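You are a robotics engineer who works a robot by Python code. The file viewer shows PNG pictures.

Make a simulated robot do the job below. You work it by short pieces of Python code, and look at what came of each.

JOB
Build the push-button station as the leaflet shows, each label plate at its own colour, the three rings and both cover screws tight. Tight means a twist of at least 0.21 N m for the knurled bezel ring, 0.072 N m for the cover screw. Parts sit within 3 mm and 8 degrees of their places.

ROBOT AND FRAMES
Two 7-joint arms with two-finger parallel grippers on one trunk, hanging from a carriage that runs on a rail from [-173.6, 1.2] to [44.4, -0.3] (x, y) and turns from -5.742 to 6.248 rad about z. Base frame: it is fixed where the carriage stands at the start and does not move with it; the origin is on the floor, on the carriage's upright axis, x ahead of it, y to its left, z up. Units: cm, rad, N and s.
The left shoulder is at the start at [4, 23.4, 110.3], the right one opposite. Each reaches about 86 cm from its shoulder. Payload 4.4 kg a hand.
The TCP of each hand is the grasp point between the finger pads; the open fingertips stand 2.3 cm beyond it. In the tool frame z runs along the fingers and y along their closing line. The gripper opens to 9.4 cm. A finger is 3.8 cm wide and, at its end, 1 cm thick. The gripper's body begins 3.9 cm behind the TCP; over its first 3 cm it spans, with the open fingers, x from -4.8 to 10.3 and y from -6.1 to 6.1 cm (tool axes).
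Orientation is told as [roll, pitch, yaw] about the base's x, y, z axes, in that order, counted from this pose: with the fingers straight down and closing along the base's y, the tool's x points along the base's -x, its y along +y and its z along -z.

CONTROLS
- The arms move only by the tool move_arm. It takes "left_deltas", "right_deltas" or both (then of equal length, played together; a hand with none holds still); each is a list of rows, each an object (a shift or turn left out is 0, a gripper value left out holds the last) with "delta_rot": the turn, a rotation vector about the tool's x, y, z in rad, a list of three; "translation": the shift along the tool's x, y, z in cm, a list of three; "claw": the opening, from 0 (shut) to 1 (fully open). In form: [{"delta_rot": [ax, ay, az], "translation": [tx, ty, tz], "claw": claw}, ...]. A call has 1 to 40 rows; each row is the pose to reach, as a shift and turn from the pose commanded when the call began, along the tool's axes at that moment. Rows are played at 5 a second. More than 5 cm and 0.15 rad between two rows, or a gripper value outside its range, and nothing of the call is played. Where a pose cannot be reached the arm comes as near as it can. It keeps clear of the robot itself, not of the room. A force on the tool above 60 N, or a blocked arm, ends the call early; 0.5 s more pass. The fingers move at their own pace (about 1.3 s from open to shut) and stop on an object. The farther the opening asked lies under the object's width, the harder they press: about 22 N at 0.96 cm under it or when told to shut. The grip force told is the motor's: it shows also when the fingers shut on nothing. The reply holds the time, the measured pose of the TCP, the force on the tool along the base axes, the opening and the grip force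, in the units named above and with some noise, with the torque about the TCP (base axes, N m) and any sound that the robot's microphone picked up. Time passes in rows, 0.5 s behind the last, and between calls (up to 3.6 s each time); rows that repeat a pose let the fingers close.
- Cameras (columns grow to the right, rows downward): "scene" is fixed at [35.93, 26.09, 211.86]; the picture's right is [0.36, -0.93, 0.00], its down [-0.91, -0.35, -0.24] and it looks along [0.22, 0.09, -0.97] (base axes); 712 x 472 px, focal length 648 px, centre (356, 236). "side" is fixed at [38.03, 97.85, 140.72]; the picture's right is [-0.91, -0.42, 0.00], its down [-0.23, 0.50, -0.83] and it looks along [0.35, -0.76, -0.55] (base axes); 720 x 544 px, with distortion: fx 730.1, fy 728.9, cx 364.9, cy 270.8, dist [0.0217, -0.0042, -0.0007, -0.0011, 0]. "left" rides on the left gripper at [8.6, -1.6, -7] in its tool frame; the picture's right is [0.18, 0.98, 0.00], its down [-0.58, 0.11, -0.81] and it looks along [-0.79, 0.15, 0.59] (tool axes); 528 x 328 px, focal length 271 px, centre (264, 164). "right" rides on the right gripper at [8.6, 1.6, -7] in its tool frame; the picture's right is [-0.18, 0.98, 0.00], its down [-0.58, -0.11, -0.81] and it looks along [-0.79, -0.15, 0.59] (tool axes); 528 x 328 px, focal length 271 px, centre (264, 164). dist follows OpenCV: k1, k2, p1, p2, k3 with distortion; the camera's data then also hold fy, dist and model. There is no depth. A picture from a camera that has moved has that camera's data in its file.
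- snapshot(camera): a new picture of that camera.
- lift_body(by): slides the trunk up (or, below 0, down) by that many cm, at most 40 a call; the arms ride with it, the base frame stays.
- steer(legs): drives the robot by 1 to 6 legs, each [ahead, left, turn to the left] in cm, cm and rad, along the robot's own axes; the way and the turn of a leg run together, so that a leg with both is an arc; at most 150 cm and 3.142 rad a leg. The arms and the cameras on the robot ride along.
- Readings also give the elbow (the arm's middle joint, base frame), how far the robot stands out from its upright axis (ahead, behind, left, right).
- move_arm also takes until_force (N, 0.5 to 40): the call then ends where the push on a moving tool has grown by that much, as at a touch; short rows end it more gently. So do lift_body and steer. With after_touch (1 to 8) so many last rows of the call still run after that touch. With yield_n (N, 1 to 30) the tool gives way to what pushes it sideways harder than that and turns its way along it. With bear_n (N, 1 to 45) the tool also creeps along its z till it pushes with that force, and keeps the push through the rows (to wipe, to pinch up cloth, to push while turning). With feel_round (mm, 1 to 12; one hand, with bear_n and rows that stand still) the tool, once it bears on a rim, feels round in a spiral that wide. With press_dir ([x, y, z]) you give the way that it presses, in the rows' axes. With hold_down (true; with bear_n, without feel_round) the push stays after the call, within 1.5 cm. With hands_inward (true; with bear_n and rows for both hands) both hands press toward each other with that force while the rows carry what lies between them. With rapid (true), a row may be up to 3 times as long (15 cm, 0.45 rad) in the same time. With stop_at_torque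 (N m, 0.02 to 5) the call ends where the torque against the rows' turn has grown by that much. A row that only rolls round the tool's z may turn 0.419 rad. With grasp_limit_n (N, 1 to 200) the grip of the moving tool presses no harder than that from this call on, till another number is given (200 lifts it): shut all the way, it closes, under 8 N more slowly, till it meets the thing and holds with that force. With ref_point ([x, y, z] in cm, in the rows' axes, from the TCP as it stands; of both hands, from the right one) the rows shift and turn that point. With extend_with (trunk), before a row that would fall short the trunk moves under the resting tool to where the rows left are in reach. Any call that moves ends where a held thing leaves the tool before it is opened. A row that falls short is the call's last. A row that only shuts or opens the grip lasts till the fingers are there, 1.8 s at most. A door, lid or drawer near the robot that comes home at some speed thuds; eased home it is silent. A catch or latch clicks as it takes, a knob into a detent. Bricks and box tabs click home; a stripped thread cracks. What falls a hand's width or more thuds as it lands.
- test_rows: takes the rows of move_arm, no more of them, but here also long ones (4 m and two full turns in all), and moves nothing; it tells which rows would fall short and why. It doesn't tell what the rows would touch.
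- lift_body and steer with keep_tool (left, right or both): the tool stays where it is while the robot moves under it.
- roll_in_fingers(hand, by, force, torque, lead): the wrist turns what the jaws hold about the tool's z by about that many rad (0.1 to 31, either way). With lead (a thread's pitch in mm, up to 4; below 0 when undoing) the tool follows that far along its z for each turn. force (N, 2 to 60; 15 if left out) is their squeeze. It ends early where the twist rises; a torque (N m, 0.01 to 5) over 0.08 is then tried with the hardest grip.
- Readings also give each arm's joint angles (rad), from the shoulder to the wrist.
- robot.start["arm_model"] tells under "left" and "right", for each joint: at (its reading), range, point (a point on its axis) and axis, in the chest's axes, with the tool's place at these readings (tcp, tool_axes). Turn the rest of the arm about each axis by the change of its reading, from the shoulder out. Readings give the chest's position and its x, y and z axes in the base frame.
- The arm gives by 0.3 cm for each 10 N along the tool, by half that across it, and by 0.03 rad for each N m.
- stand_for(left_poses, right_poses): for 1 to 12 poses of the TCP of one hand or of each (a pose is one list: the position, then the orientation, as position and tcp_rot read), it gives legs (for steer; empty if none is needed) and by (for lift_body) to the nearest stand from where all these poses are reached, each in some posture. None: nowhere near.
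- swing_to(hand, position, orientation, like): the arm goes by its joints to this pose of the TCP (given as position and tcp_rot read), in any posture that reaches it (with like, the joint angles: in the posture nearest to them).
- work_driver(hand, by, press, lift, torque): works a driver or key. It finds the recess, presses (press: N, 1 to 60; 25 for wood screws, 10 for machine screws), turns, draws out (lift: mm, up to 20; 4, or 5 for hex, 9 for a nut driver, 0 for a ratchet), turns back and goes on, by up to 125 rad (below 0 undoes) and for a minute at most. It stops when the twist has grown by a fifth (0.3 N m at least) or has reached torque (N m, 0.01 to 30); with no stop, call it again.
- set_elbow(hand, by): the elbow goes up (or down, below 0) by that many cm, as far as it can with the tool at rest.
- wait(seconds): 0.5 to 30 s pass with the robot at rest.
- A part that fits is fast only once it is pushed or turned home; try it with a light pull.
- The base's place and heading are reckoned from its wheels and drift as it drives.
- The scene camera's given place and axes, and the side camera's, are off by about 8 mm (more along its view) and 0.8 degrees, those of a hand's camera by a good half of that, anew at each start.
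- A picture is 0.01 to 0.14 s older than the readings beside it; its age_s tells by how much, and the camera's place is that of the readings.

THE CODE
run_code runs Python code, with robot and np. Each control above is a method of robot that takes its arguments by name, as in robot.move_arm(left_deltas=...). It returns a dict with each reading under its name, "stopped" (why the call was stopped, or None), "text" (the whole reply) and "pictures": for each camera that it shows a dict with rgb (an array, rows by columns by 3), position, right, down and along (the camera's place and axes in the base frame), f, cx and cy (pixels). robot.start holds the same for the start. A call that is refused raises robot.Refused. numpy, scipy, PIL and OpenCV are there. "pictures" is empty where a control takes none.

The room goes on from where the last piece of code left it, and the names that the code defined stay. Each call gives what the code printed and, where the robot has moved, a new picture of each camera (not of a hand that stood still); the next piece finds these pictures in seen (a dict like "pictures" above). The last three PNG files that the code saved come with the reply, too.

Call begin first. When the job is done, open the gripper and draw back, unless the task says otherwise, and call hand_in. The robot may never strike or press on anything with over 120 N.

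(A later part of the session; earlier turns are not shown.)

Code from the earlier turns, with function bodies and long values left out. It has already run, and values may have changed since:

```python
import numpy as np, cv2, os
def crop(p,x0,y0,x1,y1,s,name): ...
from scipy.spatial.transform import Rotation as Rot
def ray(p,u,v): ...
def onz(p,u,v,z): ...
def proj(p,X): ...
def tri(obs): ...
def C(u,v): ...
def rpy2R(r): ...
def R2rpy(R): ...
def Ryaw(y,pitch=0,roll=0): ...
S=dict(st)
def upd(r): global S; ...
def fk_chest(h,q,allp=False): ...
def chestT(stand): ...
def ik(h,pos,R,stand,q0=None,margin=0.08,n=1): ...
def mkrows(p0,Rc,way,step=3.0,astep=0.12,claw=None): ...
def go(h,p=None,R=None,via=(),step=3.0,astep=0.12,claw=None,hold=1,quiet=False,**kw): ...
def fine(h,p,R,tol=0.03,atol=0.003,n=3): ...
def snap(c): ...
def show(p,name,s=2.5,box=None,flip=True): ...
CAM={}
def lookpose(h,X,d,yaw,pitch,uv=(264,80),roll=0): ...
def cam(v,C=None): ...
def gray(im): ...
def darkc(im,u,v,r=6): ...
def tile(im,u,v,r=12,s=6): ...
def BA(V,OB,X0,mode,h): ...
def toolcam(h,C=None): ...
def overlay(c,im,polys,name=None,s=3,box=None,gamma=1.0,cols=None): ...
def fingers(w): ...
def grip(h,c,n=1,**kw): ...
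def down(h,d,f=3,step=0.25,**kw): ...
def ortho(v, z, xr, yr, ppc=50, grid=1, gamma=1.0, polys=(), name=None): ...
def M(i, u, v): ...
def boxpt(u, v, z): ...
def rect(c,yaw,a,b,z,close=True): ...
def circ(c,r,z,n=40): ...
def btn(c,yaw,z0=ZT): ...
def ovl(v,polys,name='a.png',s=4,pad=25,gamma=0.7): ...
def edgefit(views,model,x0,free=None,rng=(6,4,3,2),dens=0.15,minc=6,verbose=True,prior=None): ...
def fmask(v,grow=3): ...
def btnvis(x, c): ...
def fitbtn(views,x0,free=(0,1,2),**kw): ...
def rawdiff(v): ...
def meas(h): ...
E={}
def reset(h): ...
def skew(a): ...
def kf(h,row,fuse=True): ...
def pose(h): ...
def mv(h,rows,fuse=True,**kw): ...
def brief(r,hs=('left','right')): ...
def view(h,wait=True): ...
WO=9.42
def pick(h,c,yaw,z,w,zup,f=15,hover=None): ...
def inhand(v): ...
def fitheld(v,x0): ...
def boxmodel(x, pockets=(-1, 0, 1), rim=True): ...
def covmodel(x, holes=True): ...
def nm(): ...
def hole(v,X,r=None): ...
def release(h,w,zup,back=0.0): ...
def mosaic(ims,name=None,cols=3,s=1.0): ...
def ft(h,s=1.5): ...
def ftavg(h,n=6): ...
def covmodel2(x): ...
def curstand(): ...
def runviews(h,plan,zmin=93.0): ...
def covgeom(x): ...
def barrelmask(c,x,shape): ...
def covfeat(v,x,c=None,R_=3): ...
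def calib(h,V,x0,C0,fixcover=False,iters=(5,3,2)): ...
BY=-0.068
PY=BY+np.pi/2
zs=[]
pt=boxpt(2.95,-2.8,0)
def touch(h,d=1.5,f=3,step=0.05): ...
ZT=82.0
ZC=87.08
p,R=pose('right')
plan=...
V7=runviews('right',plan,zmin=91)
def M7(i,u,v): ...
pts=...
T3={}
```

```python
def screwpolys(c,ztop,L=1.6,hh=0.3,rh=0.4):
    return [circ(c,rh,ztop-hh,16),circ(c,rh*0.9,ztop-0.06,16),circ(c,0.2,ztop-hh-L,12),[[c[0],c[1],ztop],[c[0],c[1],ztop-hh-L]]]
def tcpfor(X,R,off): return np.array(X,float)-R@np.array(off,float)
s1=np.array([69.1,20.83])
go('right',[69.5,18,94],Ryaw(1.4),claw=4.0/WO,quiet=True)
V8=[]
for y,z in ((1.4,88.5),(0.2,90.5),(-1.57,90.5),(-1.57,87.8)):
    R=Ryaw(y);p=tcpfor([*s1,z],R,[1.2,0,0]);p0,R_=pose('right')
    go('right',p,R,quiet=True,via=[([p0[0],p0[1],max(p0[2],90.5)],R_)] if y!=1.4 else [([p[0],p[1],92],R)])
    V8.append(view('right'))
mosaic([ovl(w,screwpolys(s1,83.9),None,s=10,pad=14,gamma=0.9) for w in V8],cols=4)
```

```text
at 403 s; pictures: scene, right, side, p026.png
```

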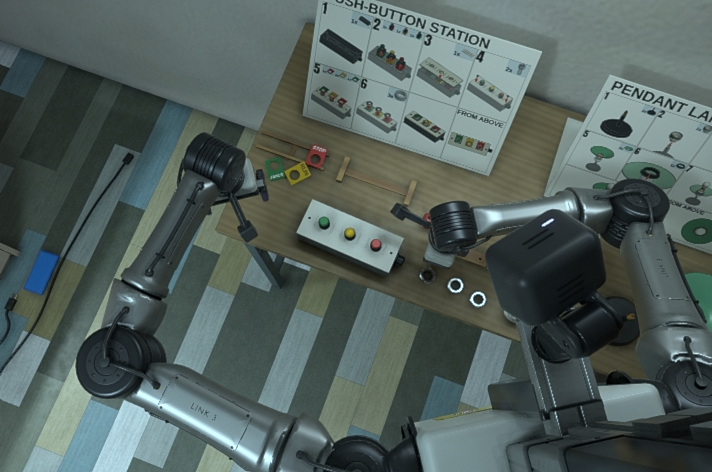

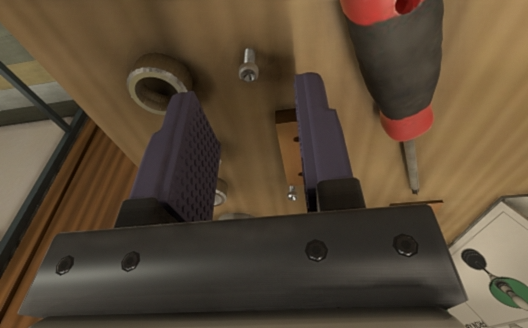

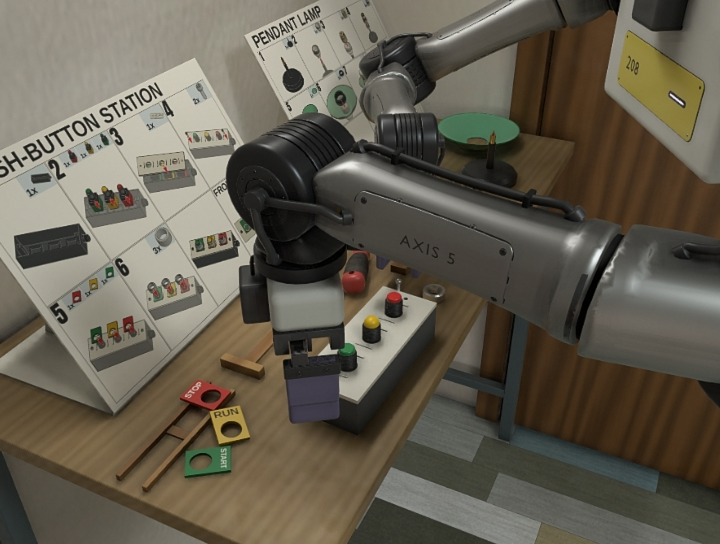

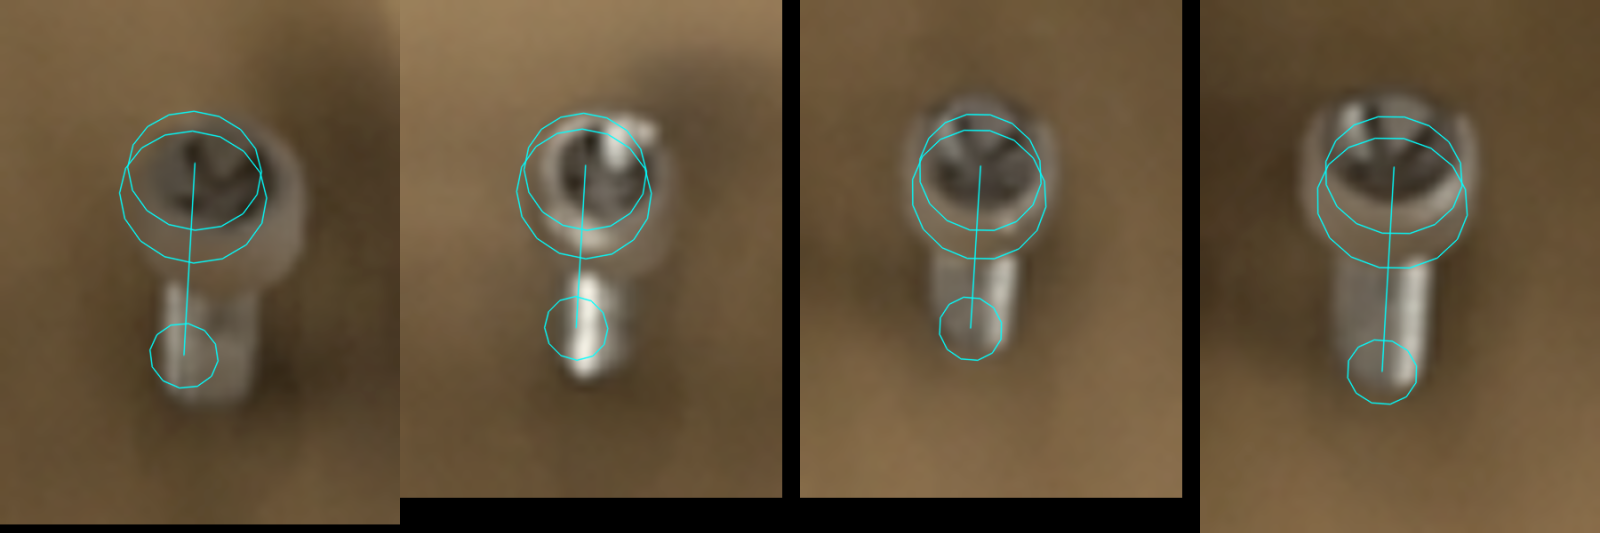

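```python
def cylsil(c,cen,r,z0,z1,top=True,bot=True,axis=None):
    d=np.array(cen[:2])-c['position'][:2];a=np.arctan2(d[1],d[0]);out=[]
    e=lambda t,z:[cen[0]+r*np.cos(t),cen[1]+r*np.sin(t),z]
    out+=[[e(a+np.pi/2,z0),e(a+np.pi/2,z1)],[e(a-np.pi/2,z0),e(a-np.pi/2,z1)]]
    if top: out.append([e(t,z1) for t in np.linspace(a-np.pi/2,a+np.pi/2,11)])
    if bot: out.append([e(t,z0) for t in np.linspace(a+np.pi/2,a+1.5*np.pi,11)])
    return out
def screwsil(x,c):
    # cx,cy,ztip,L,hh,rh,rs
    return cylsil(c,x[:2],x[5],x[2]+x[3],x[2]+x[3]+x[4])+cylsil(c,x[:2],x[6],x[2],x[2]+x[3]-0.65,top=False)
cs=[cam(w) for w in V8]
xs0=np.array([69.16,20.74,ZT,1.6,0.25,0.47,0.25])
per=[]
for w in V8:
    c=cam(w);xx=edgefit([w],lambda x,k:screwsil(x,c),xs0,free=[0,1,3,5,6],rng=(3,2,2),dens=0.05,minc=3);per.append(xx)
mosaic([ovl(w,screwsil(xx,cam(w)),None,s=10,pad=10,gamma=0.9) for w,xx in zip(V8,per)],cols=4)
```

```text
fit [69.228 20.752 82.     1.346  0.25   0.445  0.264] n 90 med 0.17 inl 0.88
fit [68.899 20.787 82.     1.954  0.25   0.327  0.077] n 109 med 0.14 inl 0.9
fit [69.048 20.635 82.     1.267  0.25   0.454  0.262] n 85 med 0.13 inl 0.79
fit [69.079 20.642 82.     1.39   0.25   0.457  0.258] n 93 med 0.13 inl 0.83
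at 403 s; pictures: p027.png
```

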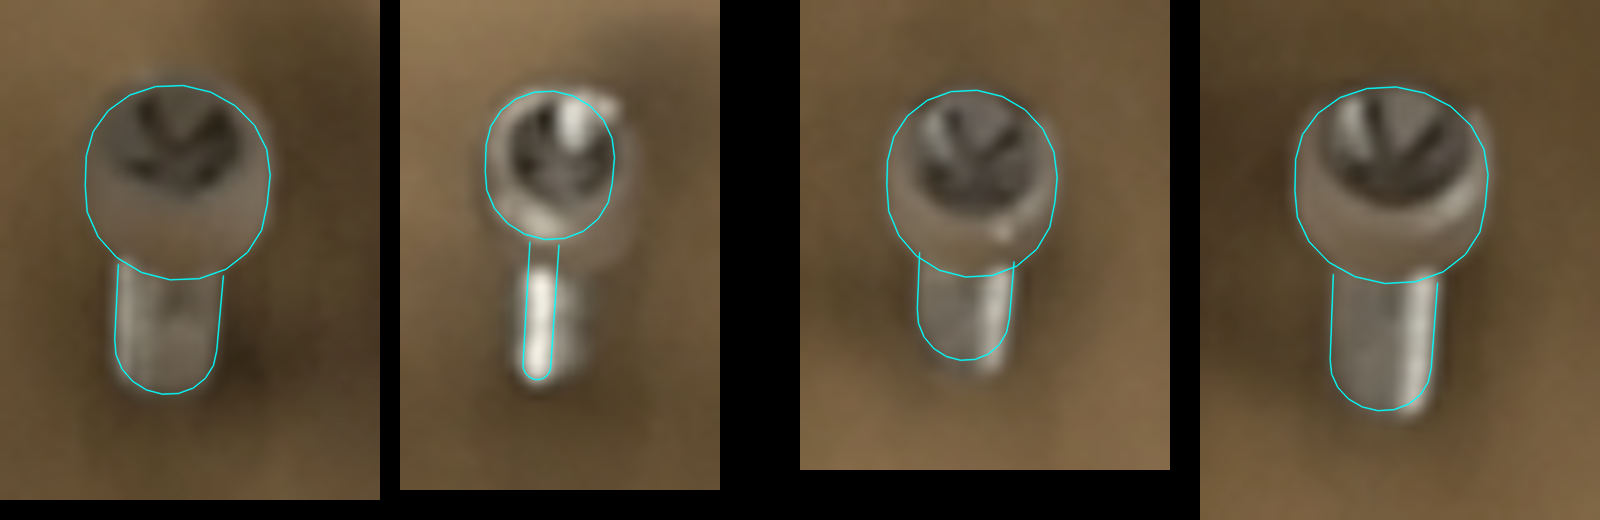

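```python
p,R=pose('right');go('right',p+[0,0,4],R,quiet=True)
mv('right',[{'claw':0.0}],grasp_limit_n=10);mv('left',[{'claw':0.0}],grasp_limit_n=10)
FC={h:view(h) for h in('left','right')}
seam=[[[1.9,0,-2.5],[1.9,0,2.3]],[[1.9,-1,2.3],[1.9,1,2.3]],[[1.9,-1,2.3],[1.9,-1,.5]],[[1.9,1,2.3],[1.9,1,.5]]]
mosaic([overlay(toolcam(h),FC[h]['rgb'],seam,None,s=6,box=(190,60,340,215),gamma=0.6) for h in FC],cols=2)
print(S['left_gripper_width'],S['right_gripper_width'])
```

```text
0.0 0.0
at 412 s; pictures: scene, right, left, side, p028.png
```

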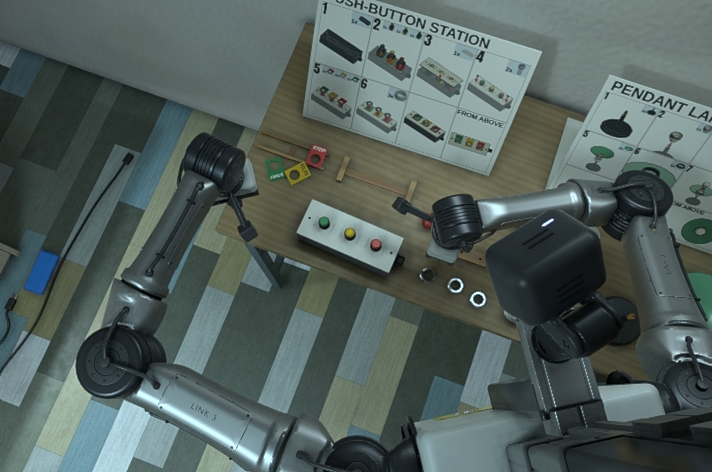

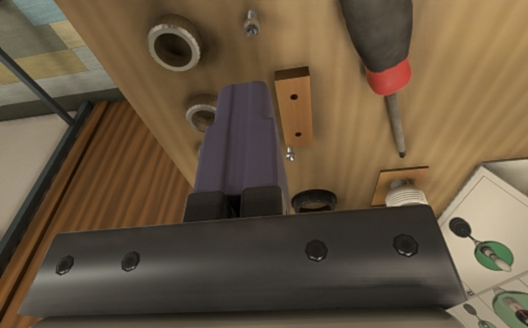

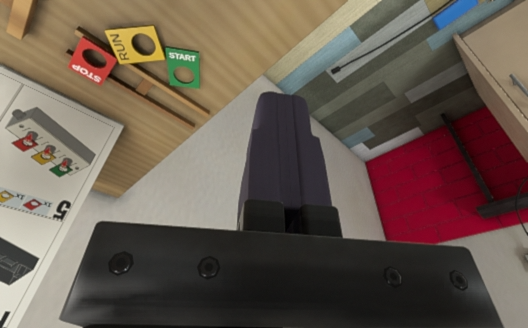

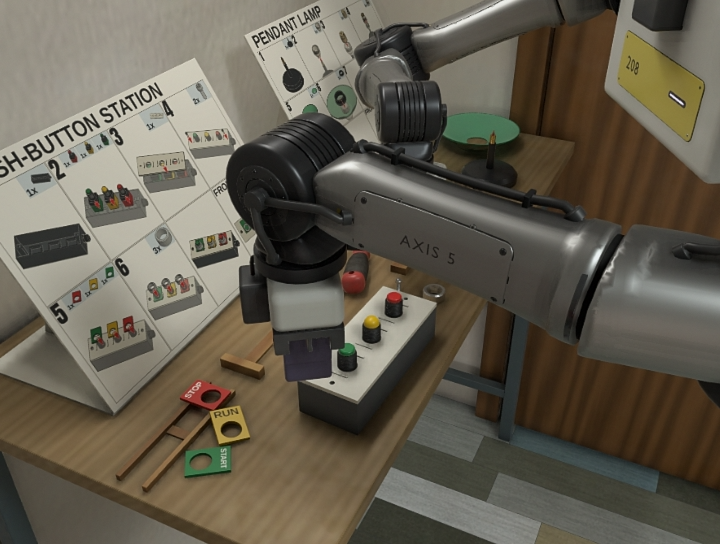

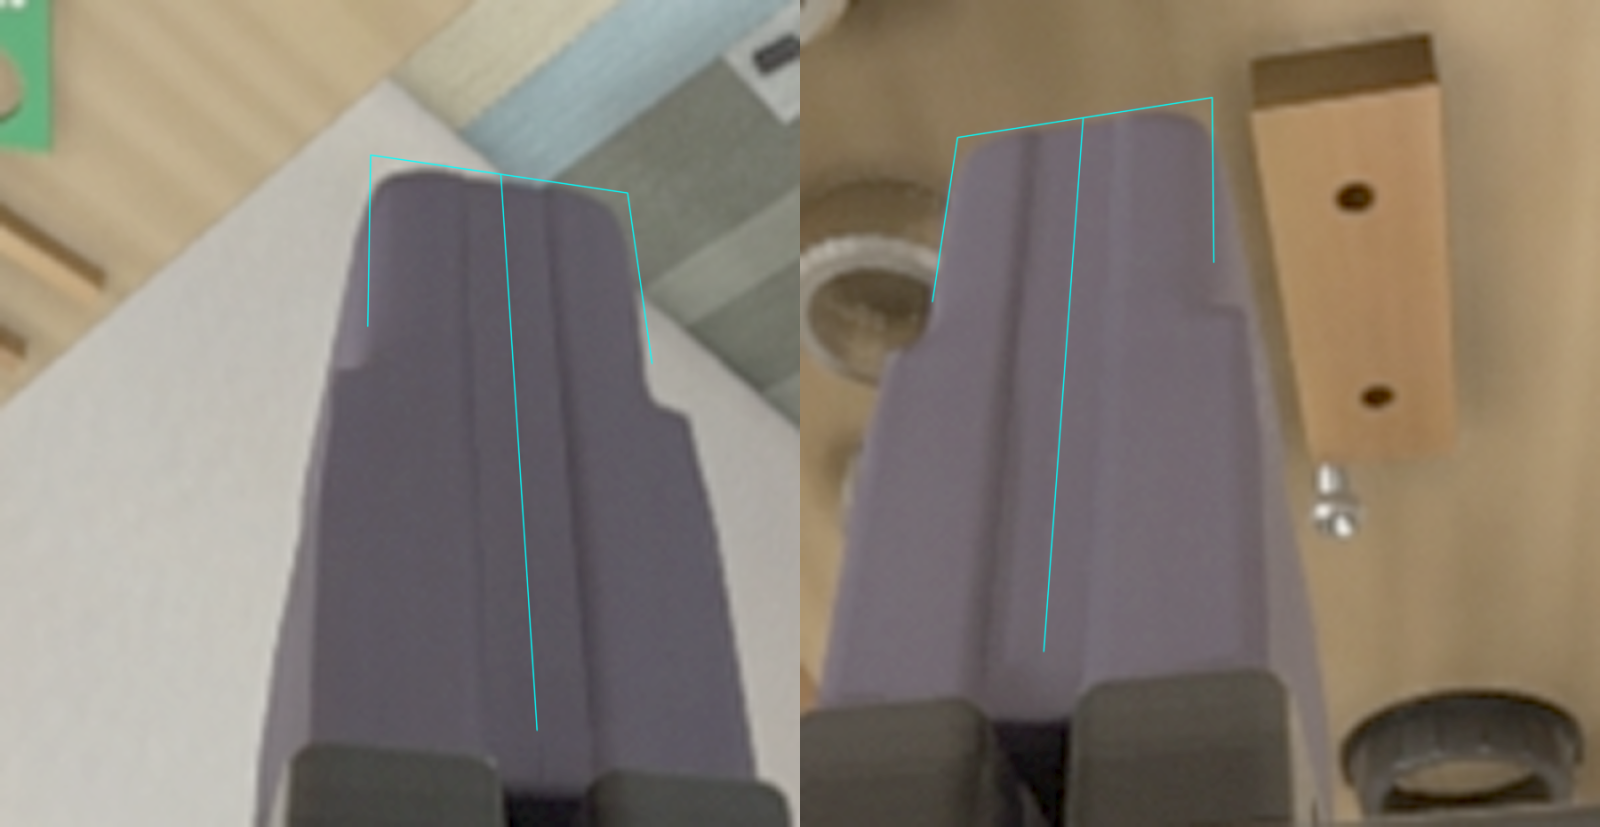

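```python
def nudge(h,du,dist_far=22.0):
    # shift the camera sideways so that the fingertip moves by du px while things at dist_far stay
    t,Rc=CAM[h];dn=np.linalg.norm(np.array([1.9,0,2.3])-t)
    sft=-du/271/(1/dn-1/dist_far);ang=sft/dist_far
    CAM[h]=[t+Rc[:,0]*sft,Rc@Rot.from_rotvec([0,-ang,0]).as_matrix()]
u0=proj(toolcam('right'),np.array([1.9,0,2.3]));nudge('right',-1.1,30.0);print(u0,proj(toolcam('right'),np.array([1.9,0,2.3])),CAM['right'][0])
for w in (V8[0],V8[2],V8[3]):
    c=cam(w);xx=edgefit([w],lambda x,k:screwsil(x,c),[69.15,20.7,ZT,1.4,0.25,0.46,0.26],free=[0,1,3],rng=(3,2,2),dens=0.05,minc=3)
s1=np.array([69.15,20.70])
R=Ryaw(-1.57);p=tcpfor([*s1,87.5],R,[1.2,0,0])
go('right',p,R,claw=2.4/WO,step=1.0,hold=4)
go('right',[p[0],p[1],85.65],R,step=0.3,until_force=3)
v=view('right');ovl(v,screwsil([*s1,ZT,1.4,0.25,0.46,0.26],cam(v))+[[tcp for tcp in (v['tp']+v['tR']@np.array(a) for a in pl)] for pl in fingers(v['w'])],nm(),s=7,pad=10,gamma=0.7);
```

```text
[242.6    81.588] [241.419  81.606] [ 8.57   2.204 -6.875]
fit [69.185 20.762 82.     1.376  0.25   0.46   0.26 ] n 90 med 0.15 inl 0.84
fit [69.085 20.629 82.     1.272  0.25   0.46   0.26 ] n 82 med 0.12 inl 0.79
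fit [69.119 20.628 82.     1.38   0.25   0.46   0.26 ] n 91 med 0.11 inl 0.84
t=413.9 stopped=no
 right: p=[69.14, 19.41, 87.57] est=[69.15 19.48 87.52] rot=[-0.001, 0.001, -1.567] F=[-0.1, -0.7, 1.1] mean=[0.11, -0.19, -0.18] T=[-0.01, 0.01, -0.01] w=2.4 g=0.0
t=415.7 stopped=no
 right: p=[69.17, 19.55, 85.57] est=[69.15 19.51 85.63] rot=[-0.001, 0.001, -1.567] F=[0.6, 0.4, 0.0] mean=None T=[-0.03, 0.0, 0.0] w=2.4 g=0.1
at 416 s; pictures: scene, right, side, p029.png
```

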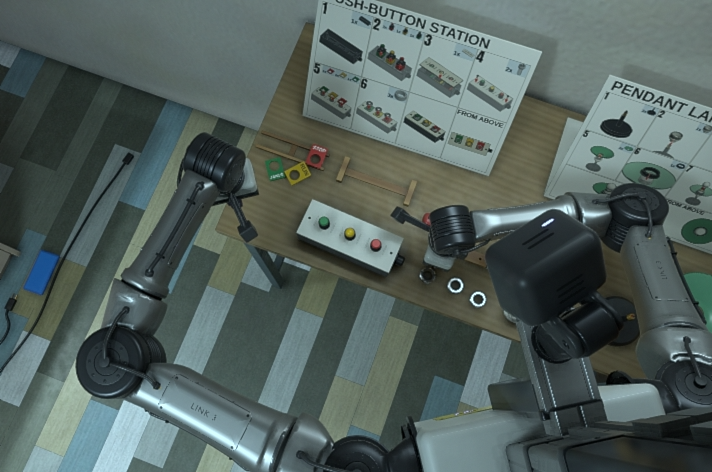

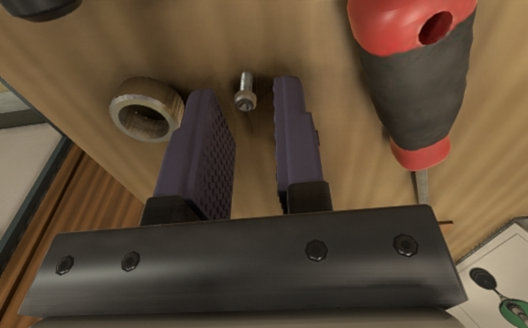

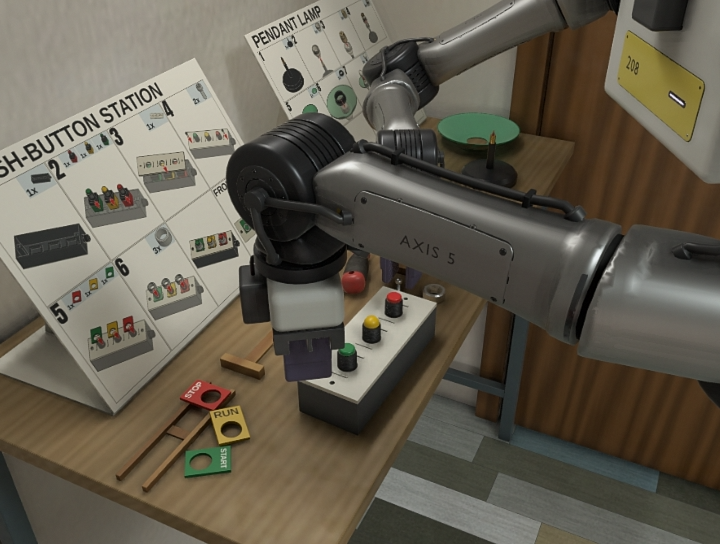

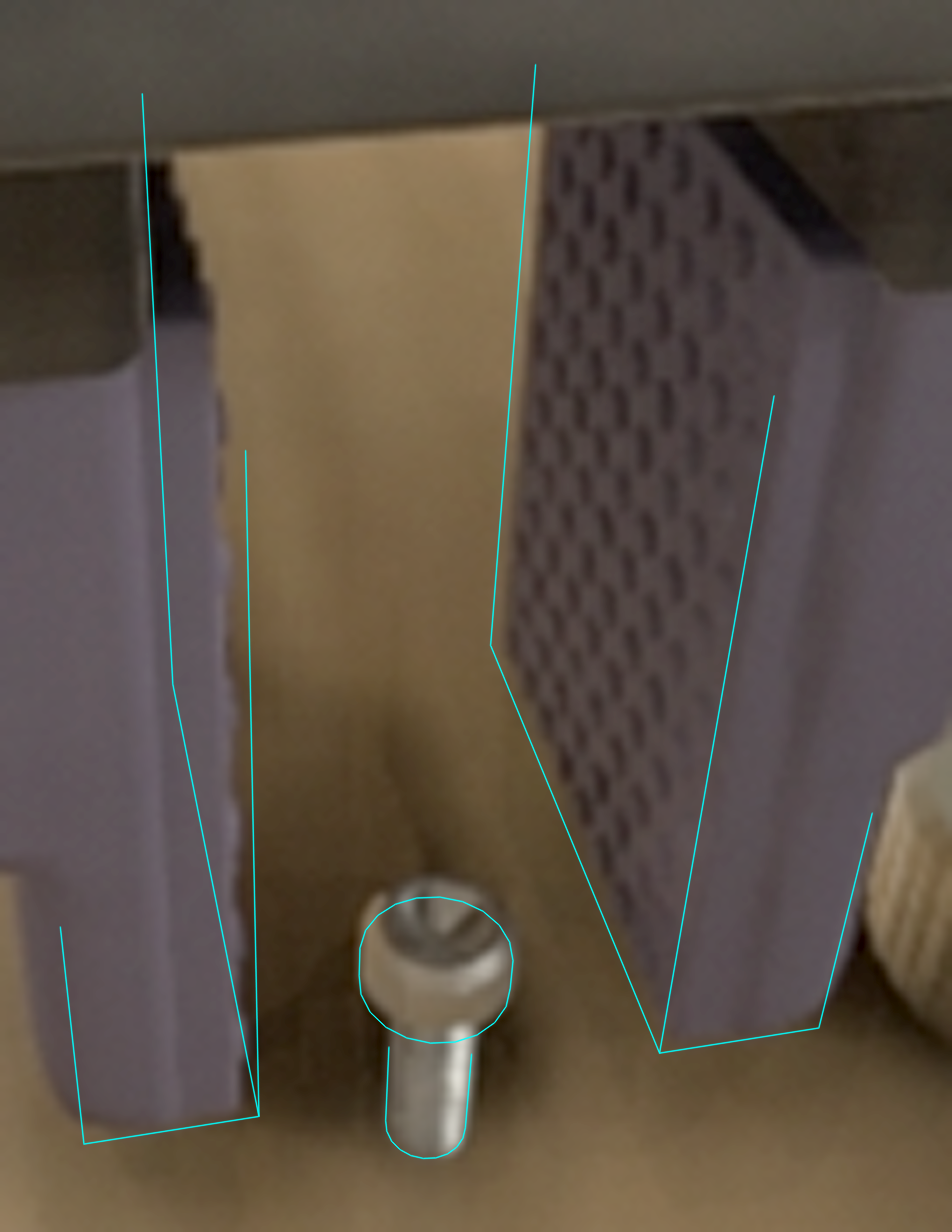

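```python
r=mv('right',[{'claw':1.4/WO}]*2);brief(r,('right',))
r=mv('right',[{'claw':0.0}]*2,grasp_limit_n=5);brief(r,('right',))
v0=view('right')
r=mv('right',[{'claw':0.0}]*2,grasp_limit_n=15);brief(r,('right',))
p,R=pose('right');go('right',p+[0,0,2],R,step=0.5)
v1=view('right')
box=(205,50,290,140)
mosaic([overlay(toolcam('right'),w['rgb'],[[[1.2,0,1.8],[1.2,0,3.6]]],None,s=8,box=box,gamma=0.7)[::-1,::-1] for w in (v0,v1)],cols=2)
```

```text
t=417.9 stopped=no
 right: p=[69.16, 19.55, 85.58] est=[69.15 19.51 85.63] rot=[-0.001, 0.001, -1.567] F=[0.0, -0.4, 0.4] mean=[0.06, -0.24, 0.23] T=[0.02, -0.01, -0.02] w=1.91 g=0.0
t=419.9 stopped=no
 right: p=[69.16, 19.55, 85.58] est=[69.15 19.51 85.63] rot=[-0.001, 0.001, -1.567] F=[-0.6, -0.3, -0.9] mean=[-0.1, 0.12, 0.08] T=[0.01, -0.02, -0.01] w=0.87 g=6.1
t=421.2 stopped=no
 right: p=[69.16, 19.55, 85.58] est=[69.15 19.51 85.63] rot=[-0.001, 0.001, -1.567] F=[-0.9, 0.0, 0.4] mean=[-0.04, 0.17, -0.11] T=[0.03, -0.02, 0.02] w=0.84 g=12.2
t=422.3 stopped=no
 right: p=[69.29, 19.54, 87.6] est=[69.18 19.52 87.63] rot=[-0.001, 0.003, -1.567] F=[0.1, 0.3, 0.1] mean=None T=[-0.01, -0.01, 0.02] w=0.84 g=12.8
at 423 s; pictures: scene, right, side, p030.png
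```

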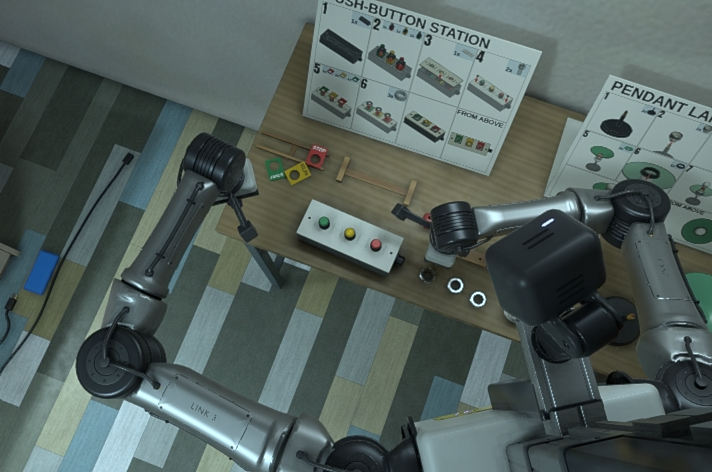

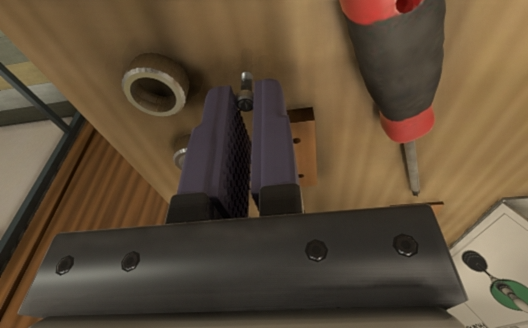

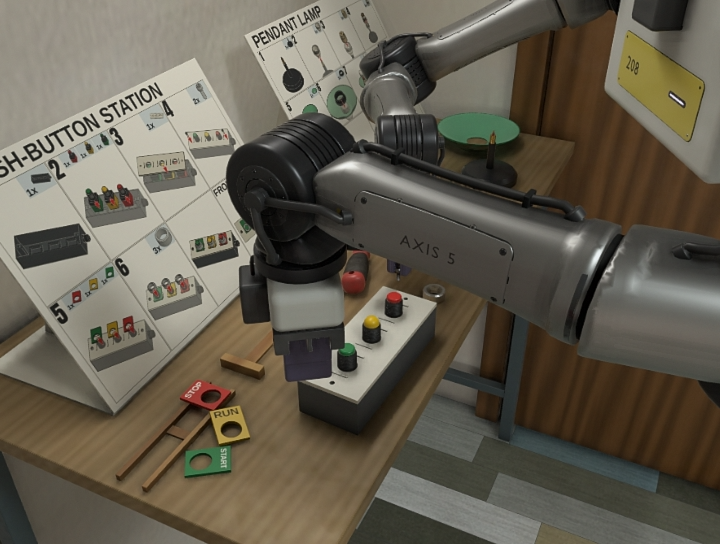

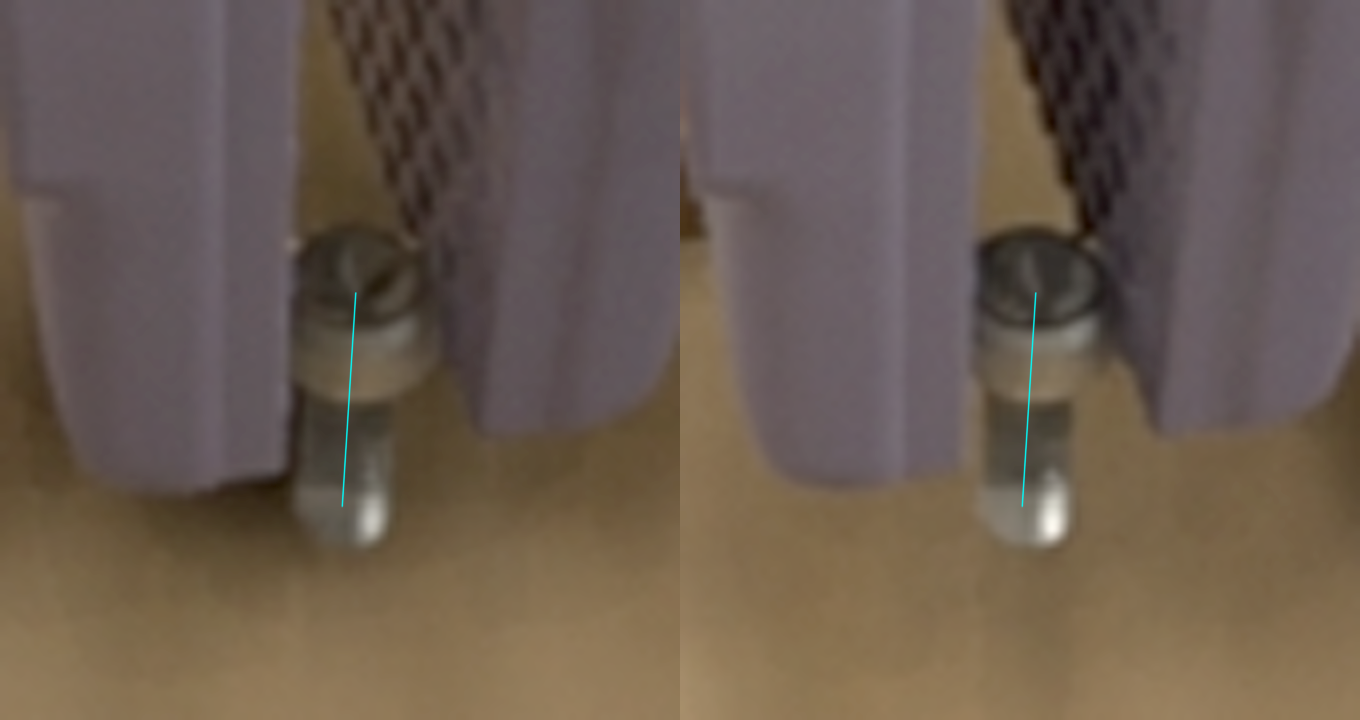

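```python
H1=boxpt(0,8.92,ZC);H2=boxpt(0,-8.92,ZC)
OFF=np.array([1.2,0,3.63])
R=Ryaw(BY)
p0,R_=pose('right')
print(robot.test_rows(right_deltas=mkrows(p0,R_,[(p0+[0,0,8],R_),(tcpfor(H1+[0,0,5],R,OFF),R),(tcpfor(H1-[0,0,1],R,OFF),R)],5,0.15))['text'])
go('right',tcpfor(H1+[0,0,5],R,OFF),R,via=[(p0+[0,0,8],R_)],step=2.5)
print(S['right_joint angles'],S['right_elbow'],S['left_position'])
W=[]
for dz,dy in ((4,0.1),(3.3,-0.1),(2.6,0.0),(1.8,0),(1.1,0)):
    Rr=Ryaw(BY+dy);go('right',tcpfor(H1+[0,0,dz],Rr,OFF),Rr,quiet=True);w=view('right');W.append(w)
    print(hole(w,H1)[0]-H1,E['right']['inn'])
mosaic([ovl(w,[circ(H1,0.26,ZC,20),[w['tp']+w['tR']@OFF]],None,s=7,pad=18) for w in W],cols=5)
```

```text
every row is in reach
t=426.9 stopped=no
 right: p=[67.28, 45.98, 95.64] est=[67.32 46.05 95.67] rot=[0.001, -0.005, -0.067] F=[0.4, -0.5, -0.1] mean=None T=[0.01, 0.03, -0.03] w=0.84 g=12.6
[1.396, -0.384, -1.552, 0.819, -1.752, 1.524, -1.318] [70.34, 13.62, 114.28] [62.06, 58.07, 102.0]
[-0.074 -0.001  0.   ] [-0.058  0.13   0.04  -0.002 -0.001  0.002]
[-0.08  -0.021  0.   ] [ 0.118  0.049 -0.04   0.002  0.002 -0.005]
[-0.047 -0.051  0.   ] [ 0.064  0.06   0.03   0.001  0.002 -0.   ]
[ 0.014 -0.006  0.   ] [-0.116 -0.01   0.07   0.001  0.002 -0.   ]
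[0.003 0.016 0.   ] [ 0.094  0.03  -0.07   0.     0.002 -0.001]
at 433 s; pictures: scene, right, side, p031.png
```

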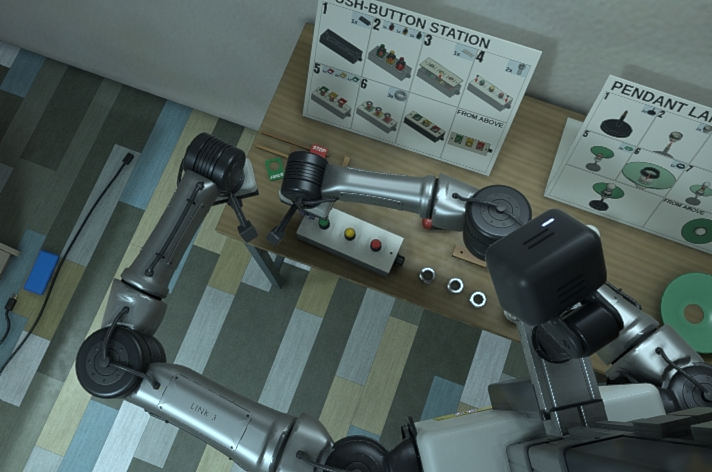

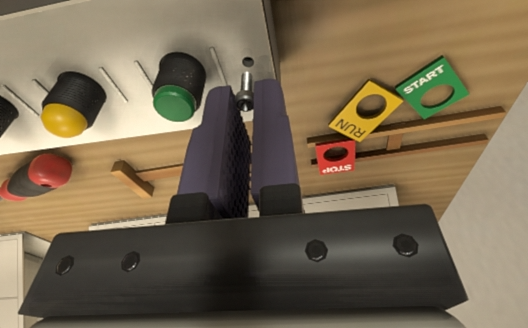

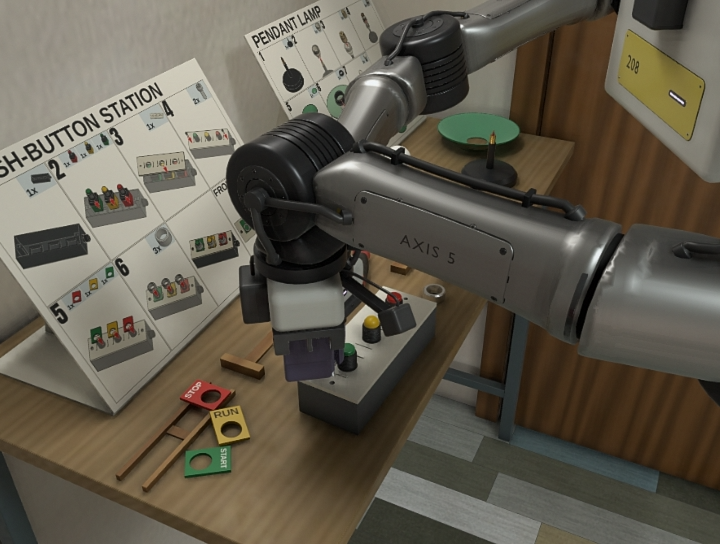

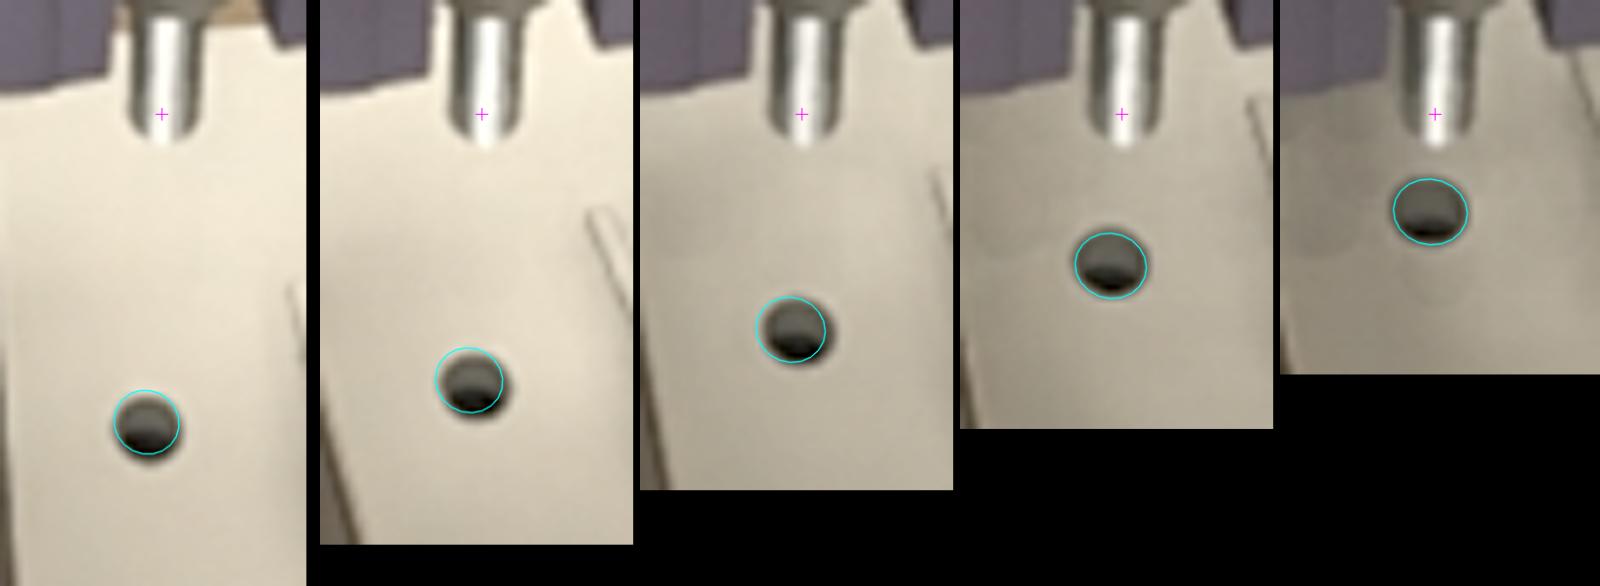

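```python
go('left',[55,66,103],quiet=True)
w=view('right');print(hole(w,H1)[0]-H1)
go('right',tcpfor(H1+[0,0.02,0.4],R,OFF),R,step=0.2,quiet=True)
r=down('right',1.45,f=2.5,step=0.05)
w=view('right');print('tip z',(w['tp']+w['tR']@OFF)-H1)
ovl(w,[circ(H1,0.26,ZC,20),[w['tp']+w['tR']@OFF]],nm(),s=10,pad=30);
```

```text
[-0.016  0.014  0.   ]
t=441.5 stopped=no
 right: p=[67.49, 46.06, 89.8] est=[67.42 46.14 89.69] rot=[0.002, 0.0, -0.066] F=[0.3, 0.1, -0.8] mean=None T=[-0.02, -0.01, -0.03] w=0.84 g=12.8
tip z [ 0.033  0.014 -1.024]
at 442 s; pictures: scene, right, left, side, p032.png
```

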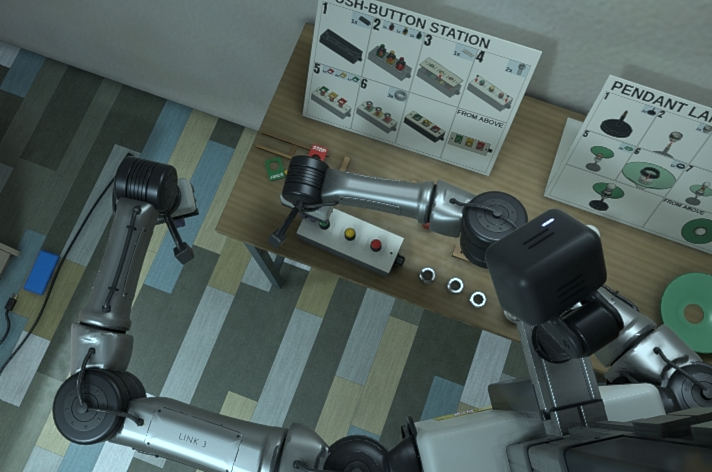

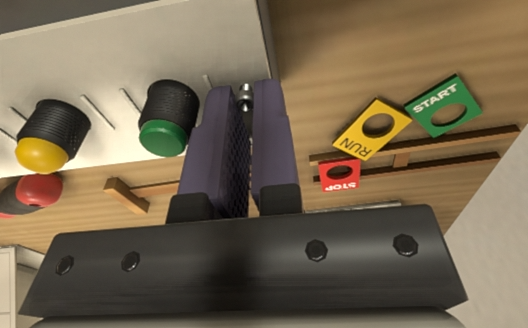

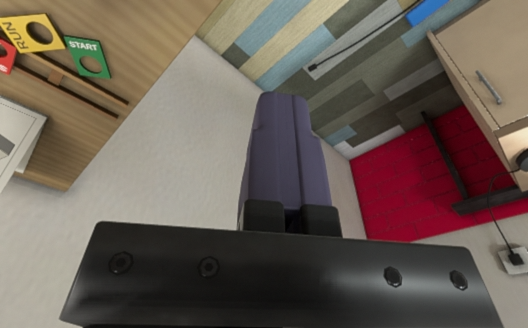

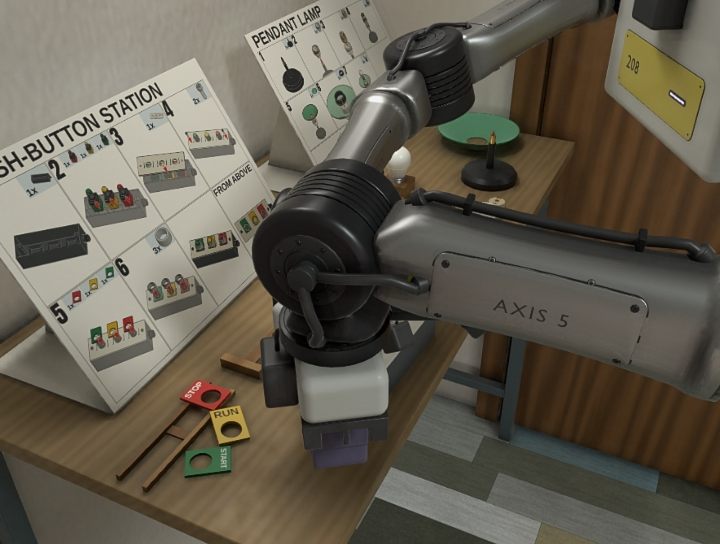

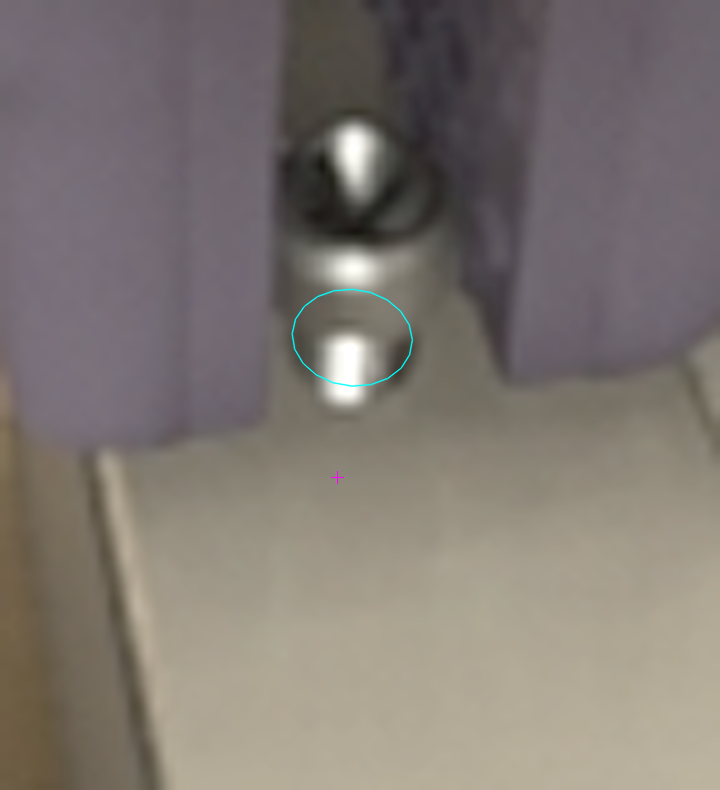

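```python
r=down('right',0.6,f=2.5,step=0.03)
w=view('right');print('tip z',(w['tp']+w['tR']@OFF)-H1,'fingertip above cover',w['tp'][2]-2.3-ZC)
r=mv('right',[{'translation':[0,0,0.12]}]*3,fuse=False);brief(r,('right',));print(ftavg('right'))
ovl(w,[circ(H1,0.26,ZC,20),[w['tp']+w['tR']@OFF]],nm(),s=10,pad=30);
```

```text
t=444.1 stopped=stopped in row 8 (right hand): the force on the tool changed by as muc
 right: p=[67.47, 45.97, 89.6] est=[67.42 46.14 89.6 ] rot=[0.002, 0.0, -0.066] F=[-0.1, -0.1, 0.1] mean=None T=[0.02, 0.01, -0.02] w=0.85 g=12.3
  * stopped in row 8 (right hand): the force on the tool changed by as much as was asked; the commanded pose now lies on the row's line, as far along as the tool got
tip z [ 0.033  0.014 -1.11 ] fingertip above cover 0.21999999999999886
t=445.2 stopped=no
 right: p=[67.47, 45.97, 89.59] est=[67.42 46.14 89.48] rot=[0.002, 0.0, -0.066] F=[-0.8, -1.2, 2.6] mean=[0.05, -0.8, 2.66] T=[-0.02, 0.01, 0.01] w=0.85 g=12.5
(array([-0.138, -0.76 ,  2.683]), array([-0.01 ,  0.025,  0.01 ]))
at 448 s; pictures: scene, side, p033.png
```

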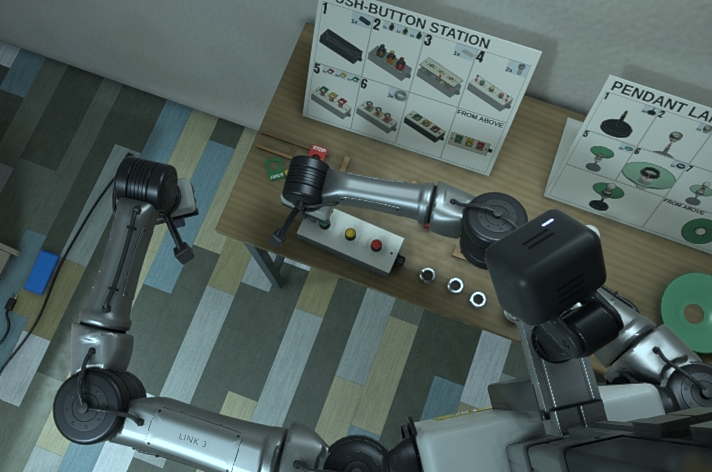

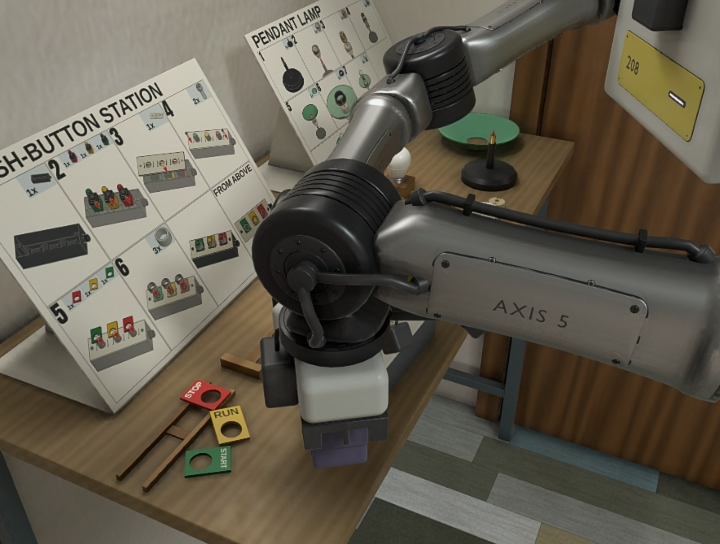

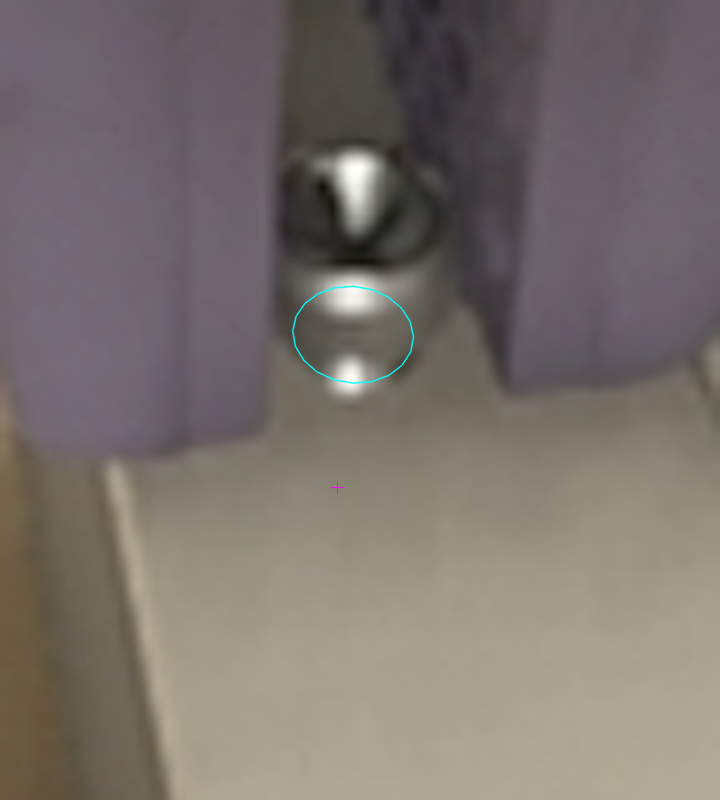

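```python
mv('right',[{'translation':[0,0,-0.1]}]*2,fuse=False)
r=mv('right',[{'claw':1.45/WO}]*2);brief(r,('right',))
p,R=pose('right');go('right',p+[0,0,3.5],R,step=0.7,quiet=True)
w=view('right');t1=ovl(w,screwpolys(H1[:2],ZC+0.7,L=0.3,hh=0.38,rh=0.46),None,s=10,pad=18)
s2=np.array([70.08,8.93])
go('right',[69,14,96],Ryaw(0.6),claw=4.0/WO,quiet=True,via=[(p+[0,0,7],R)])
V9=[]
for y,z in ((1.3,91.0),(0.0,91.5),(-1.57,90.5),(-1.57,87.8)):
    R=Ryaw(y);p=tcpfor([*s2,z],R,[1.2,0,0]);p0,R_=pose('right')
    go('right',p,R,quiet=True);V9.append(view('right'))
mosaic([t1]+[ovl(w,screwsil([*s2,ZT,1.4,0.28,0.46,0.26],cam(w)),None,s=10,pad=14,gamma=0.9) for w in V9],cols=5)
```

```text
t=449.8 stopped=no
 right: p=[67.47, 45.97, 89.6] est=[67.42 46.14 89.58] rot=[0.002, 0.0, -0.066] F=[0.3, -0.5, -0.1] mean=[-0.2, 0.22, -0.25] T=[0.03, 0.02, 0.02] w=1.43 g=0.0
at 465 s; pictures: scene, right, side, p034.png
```

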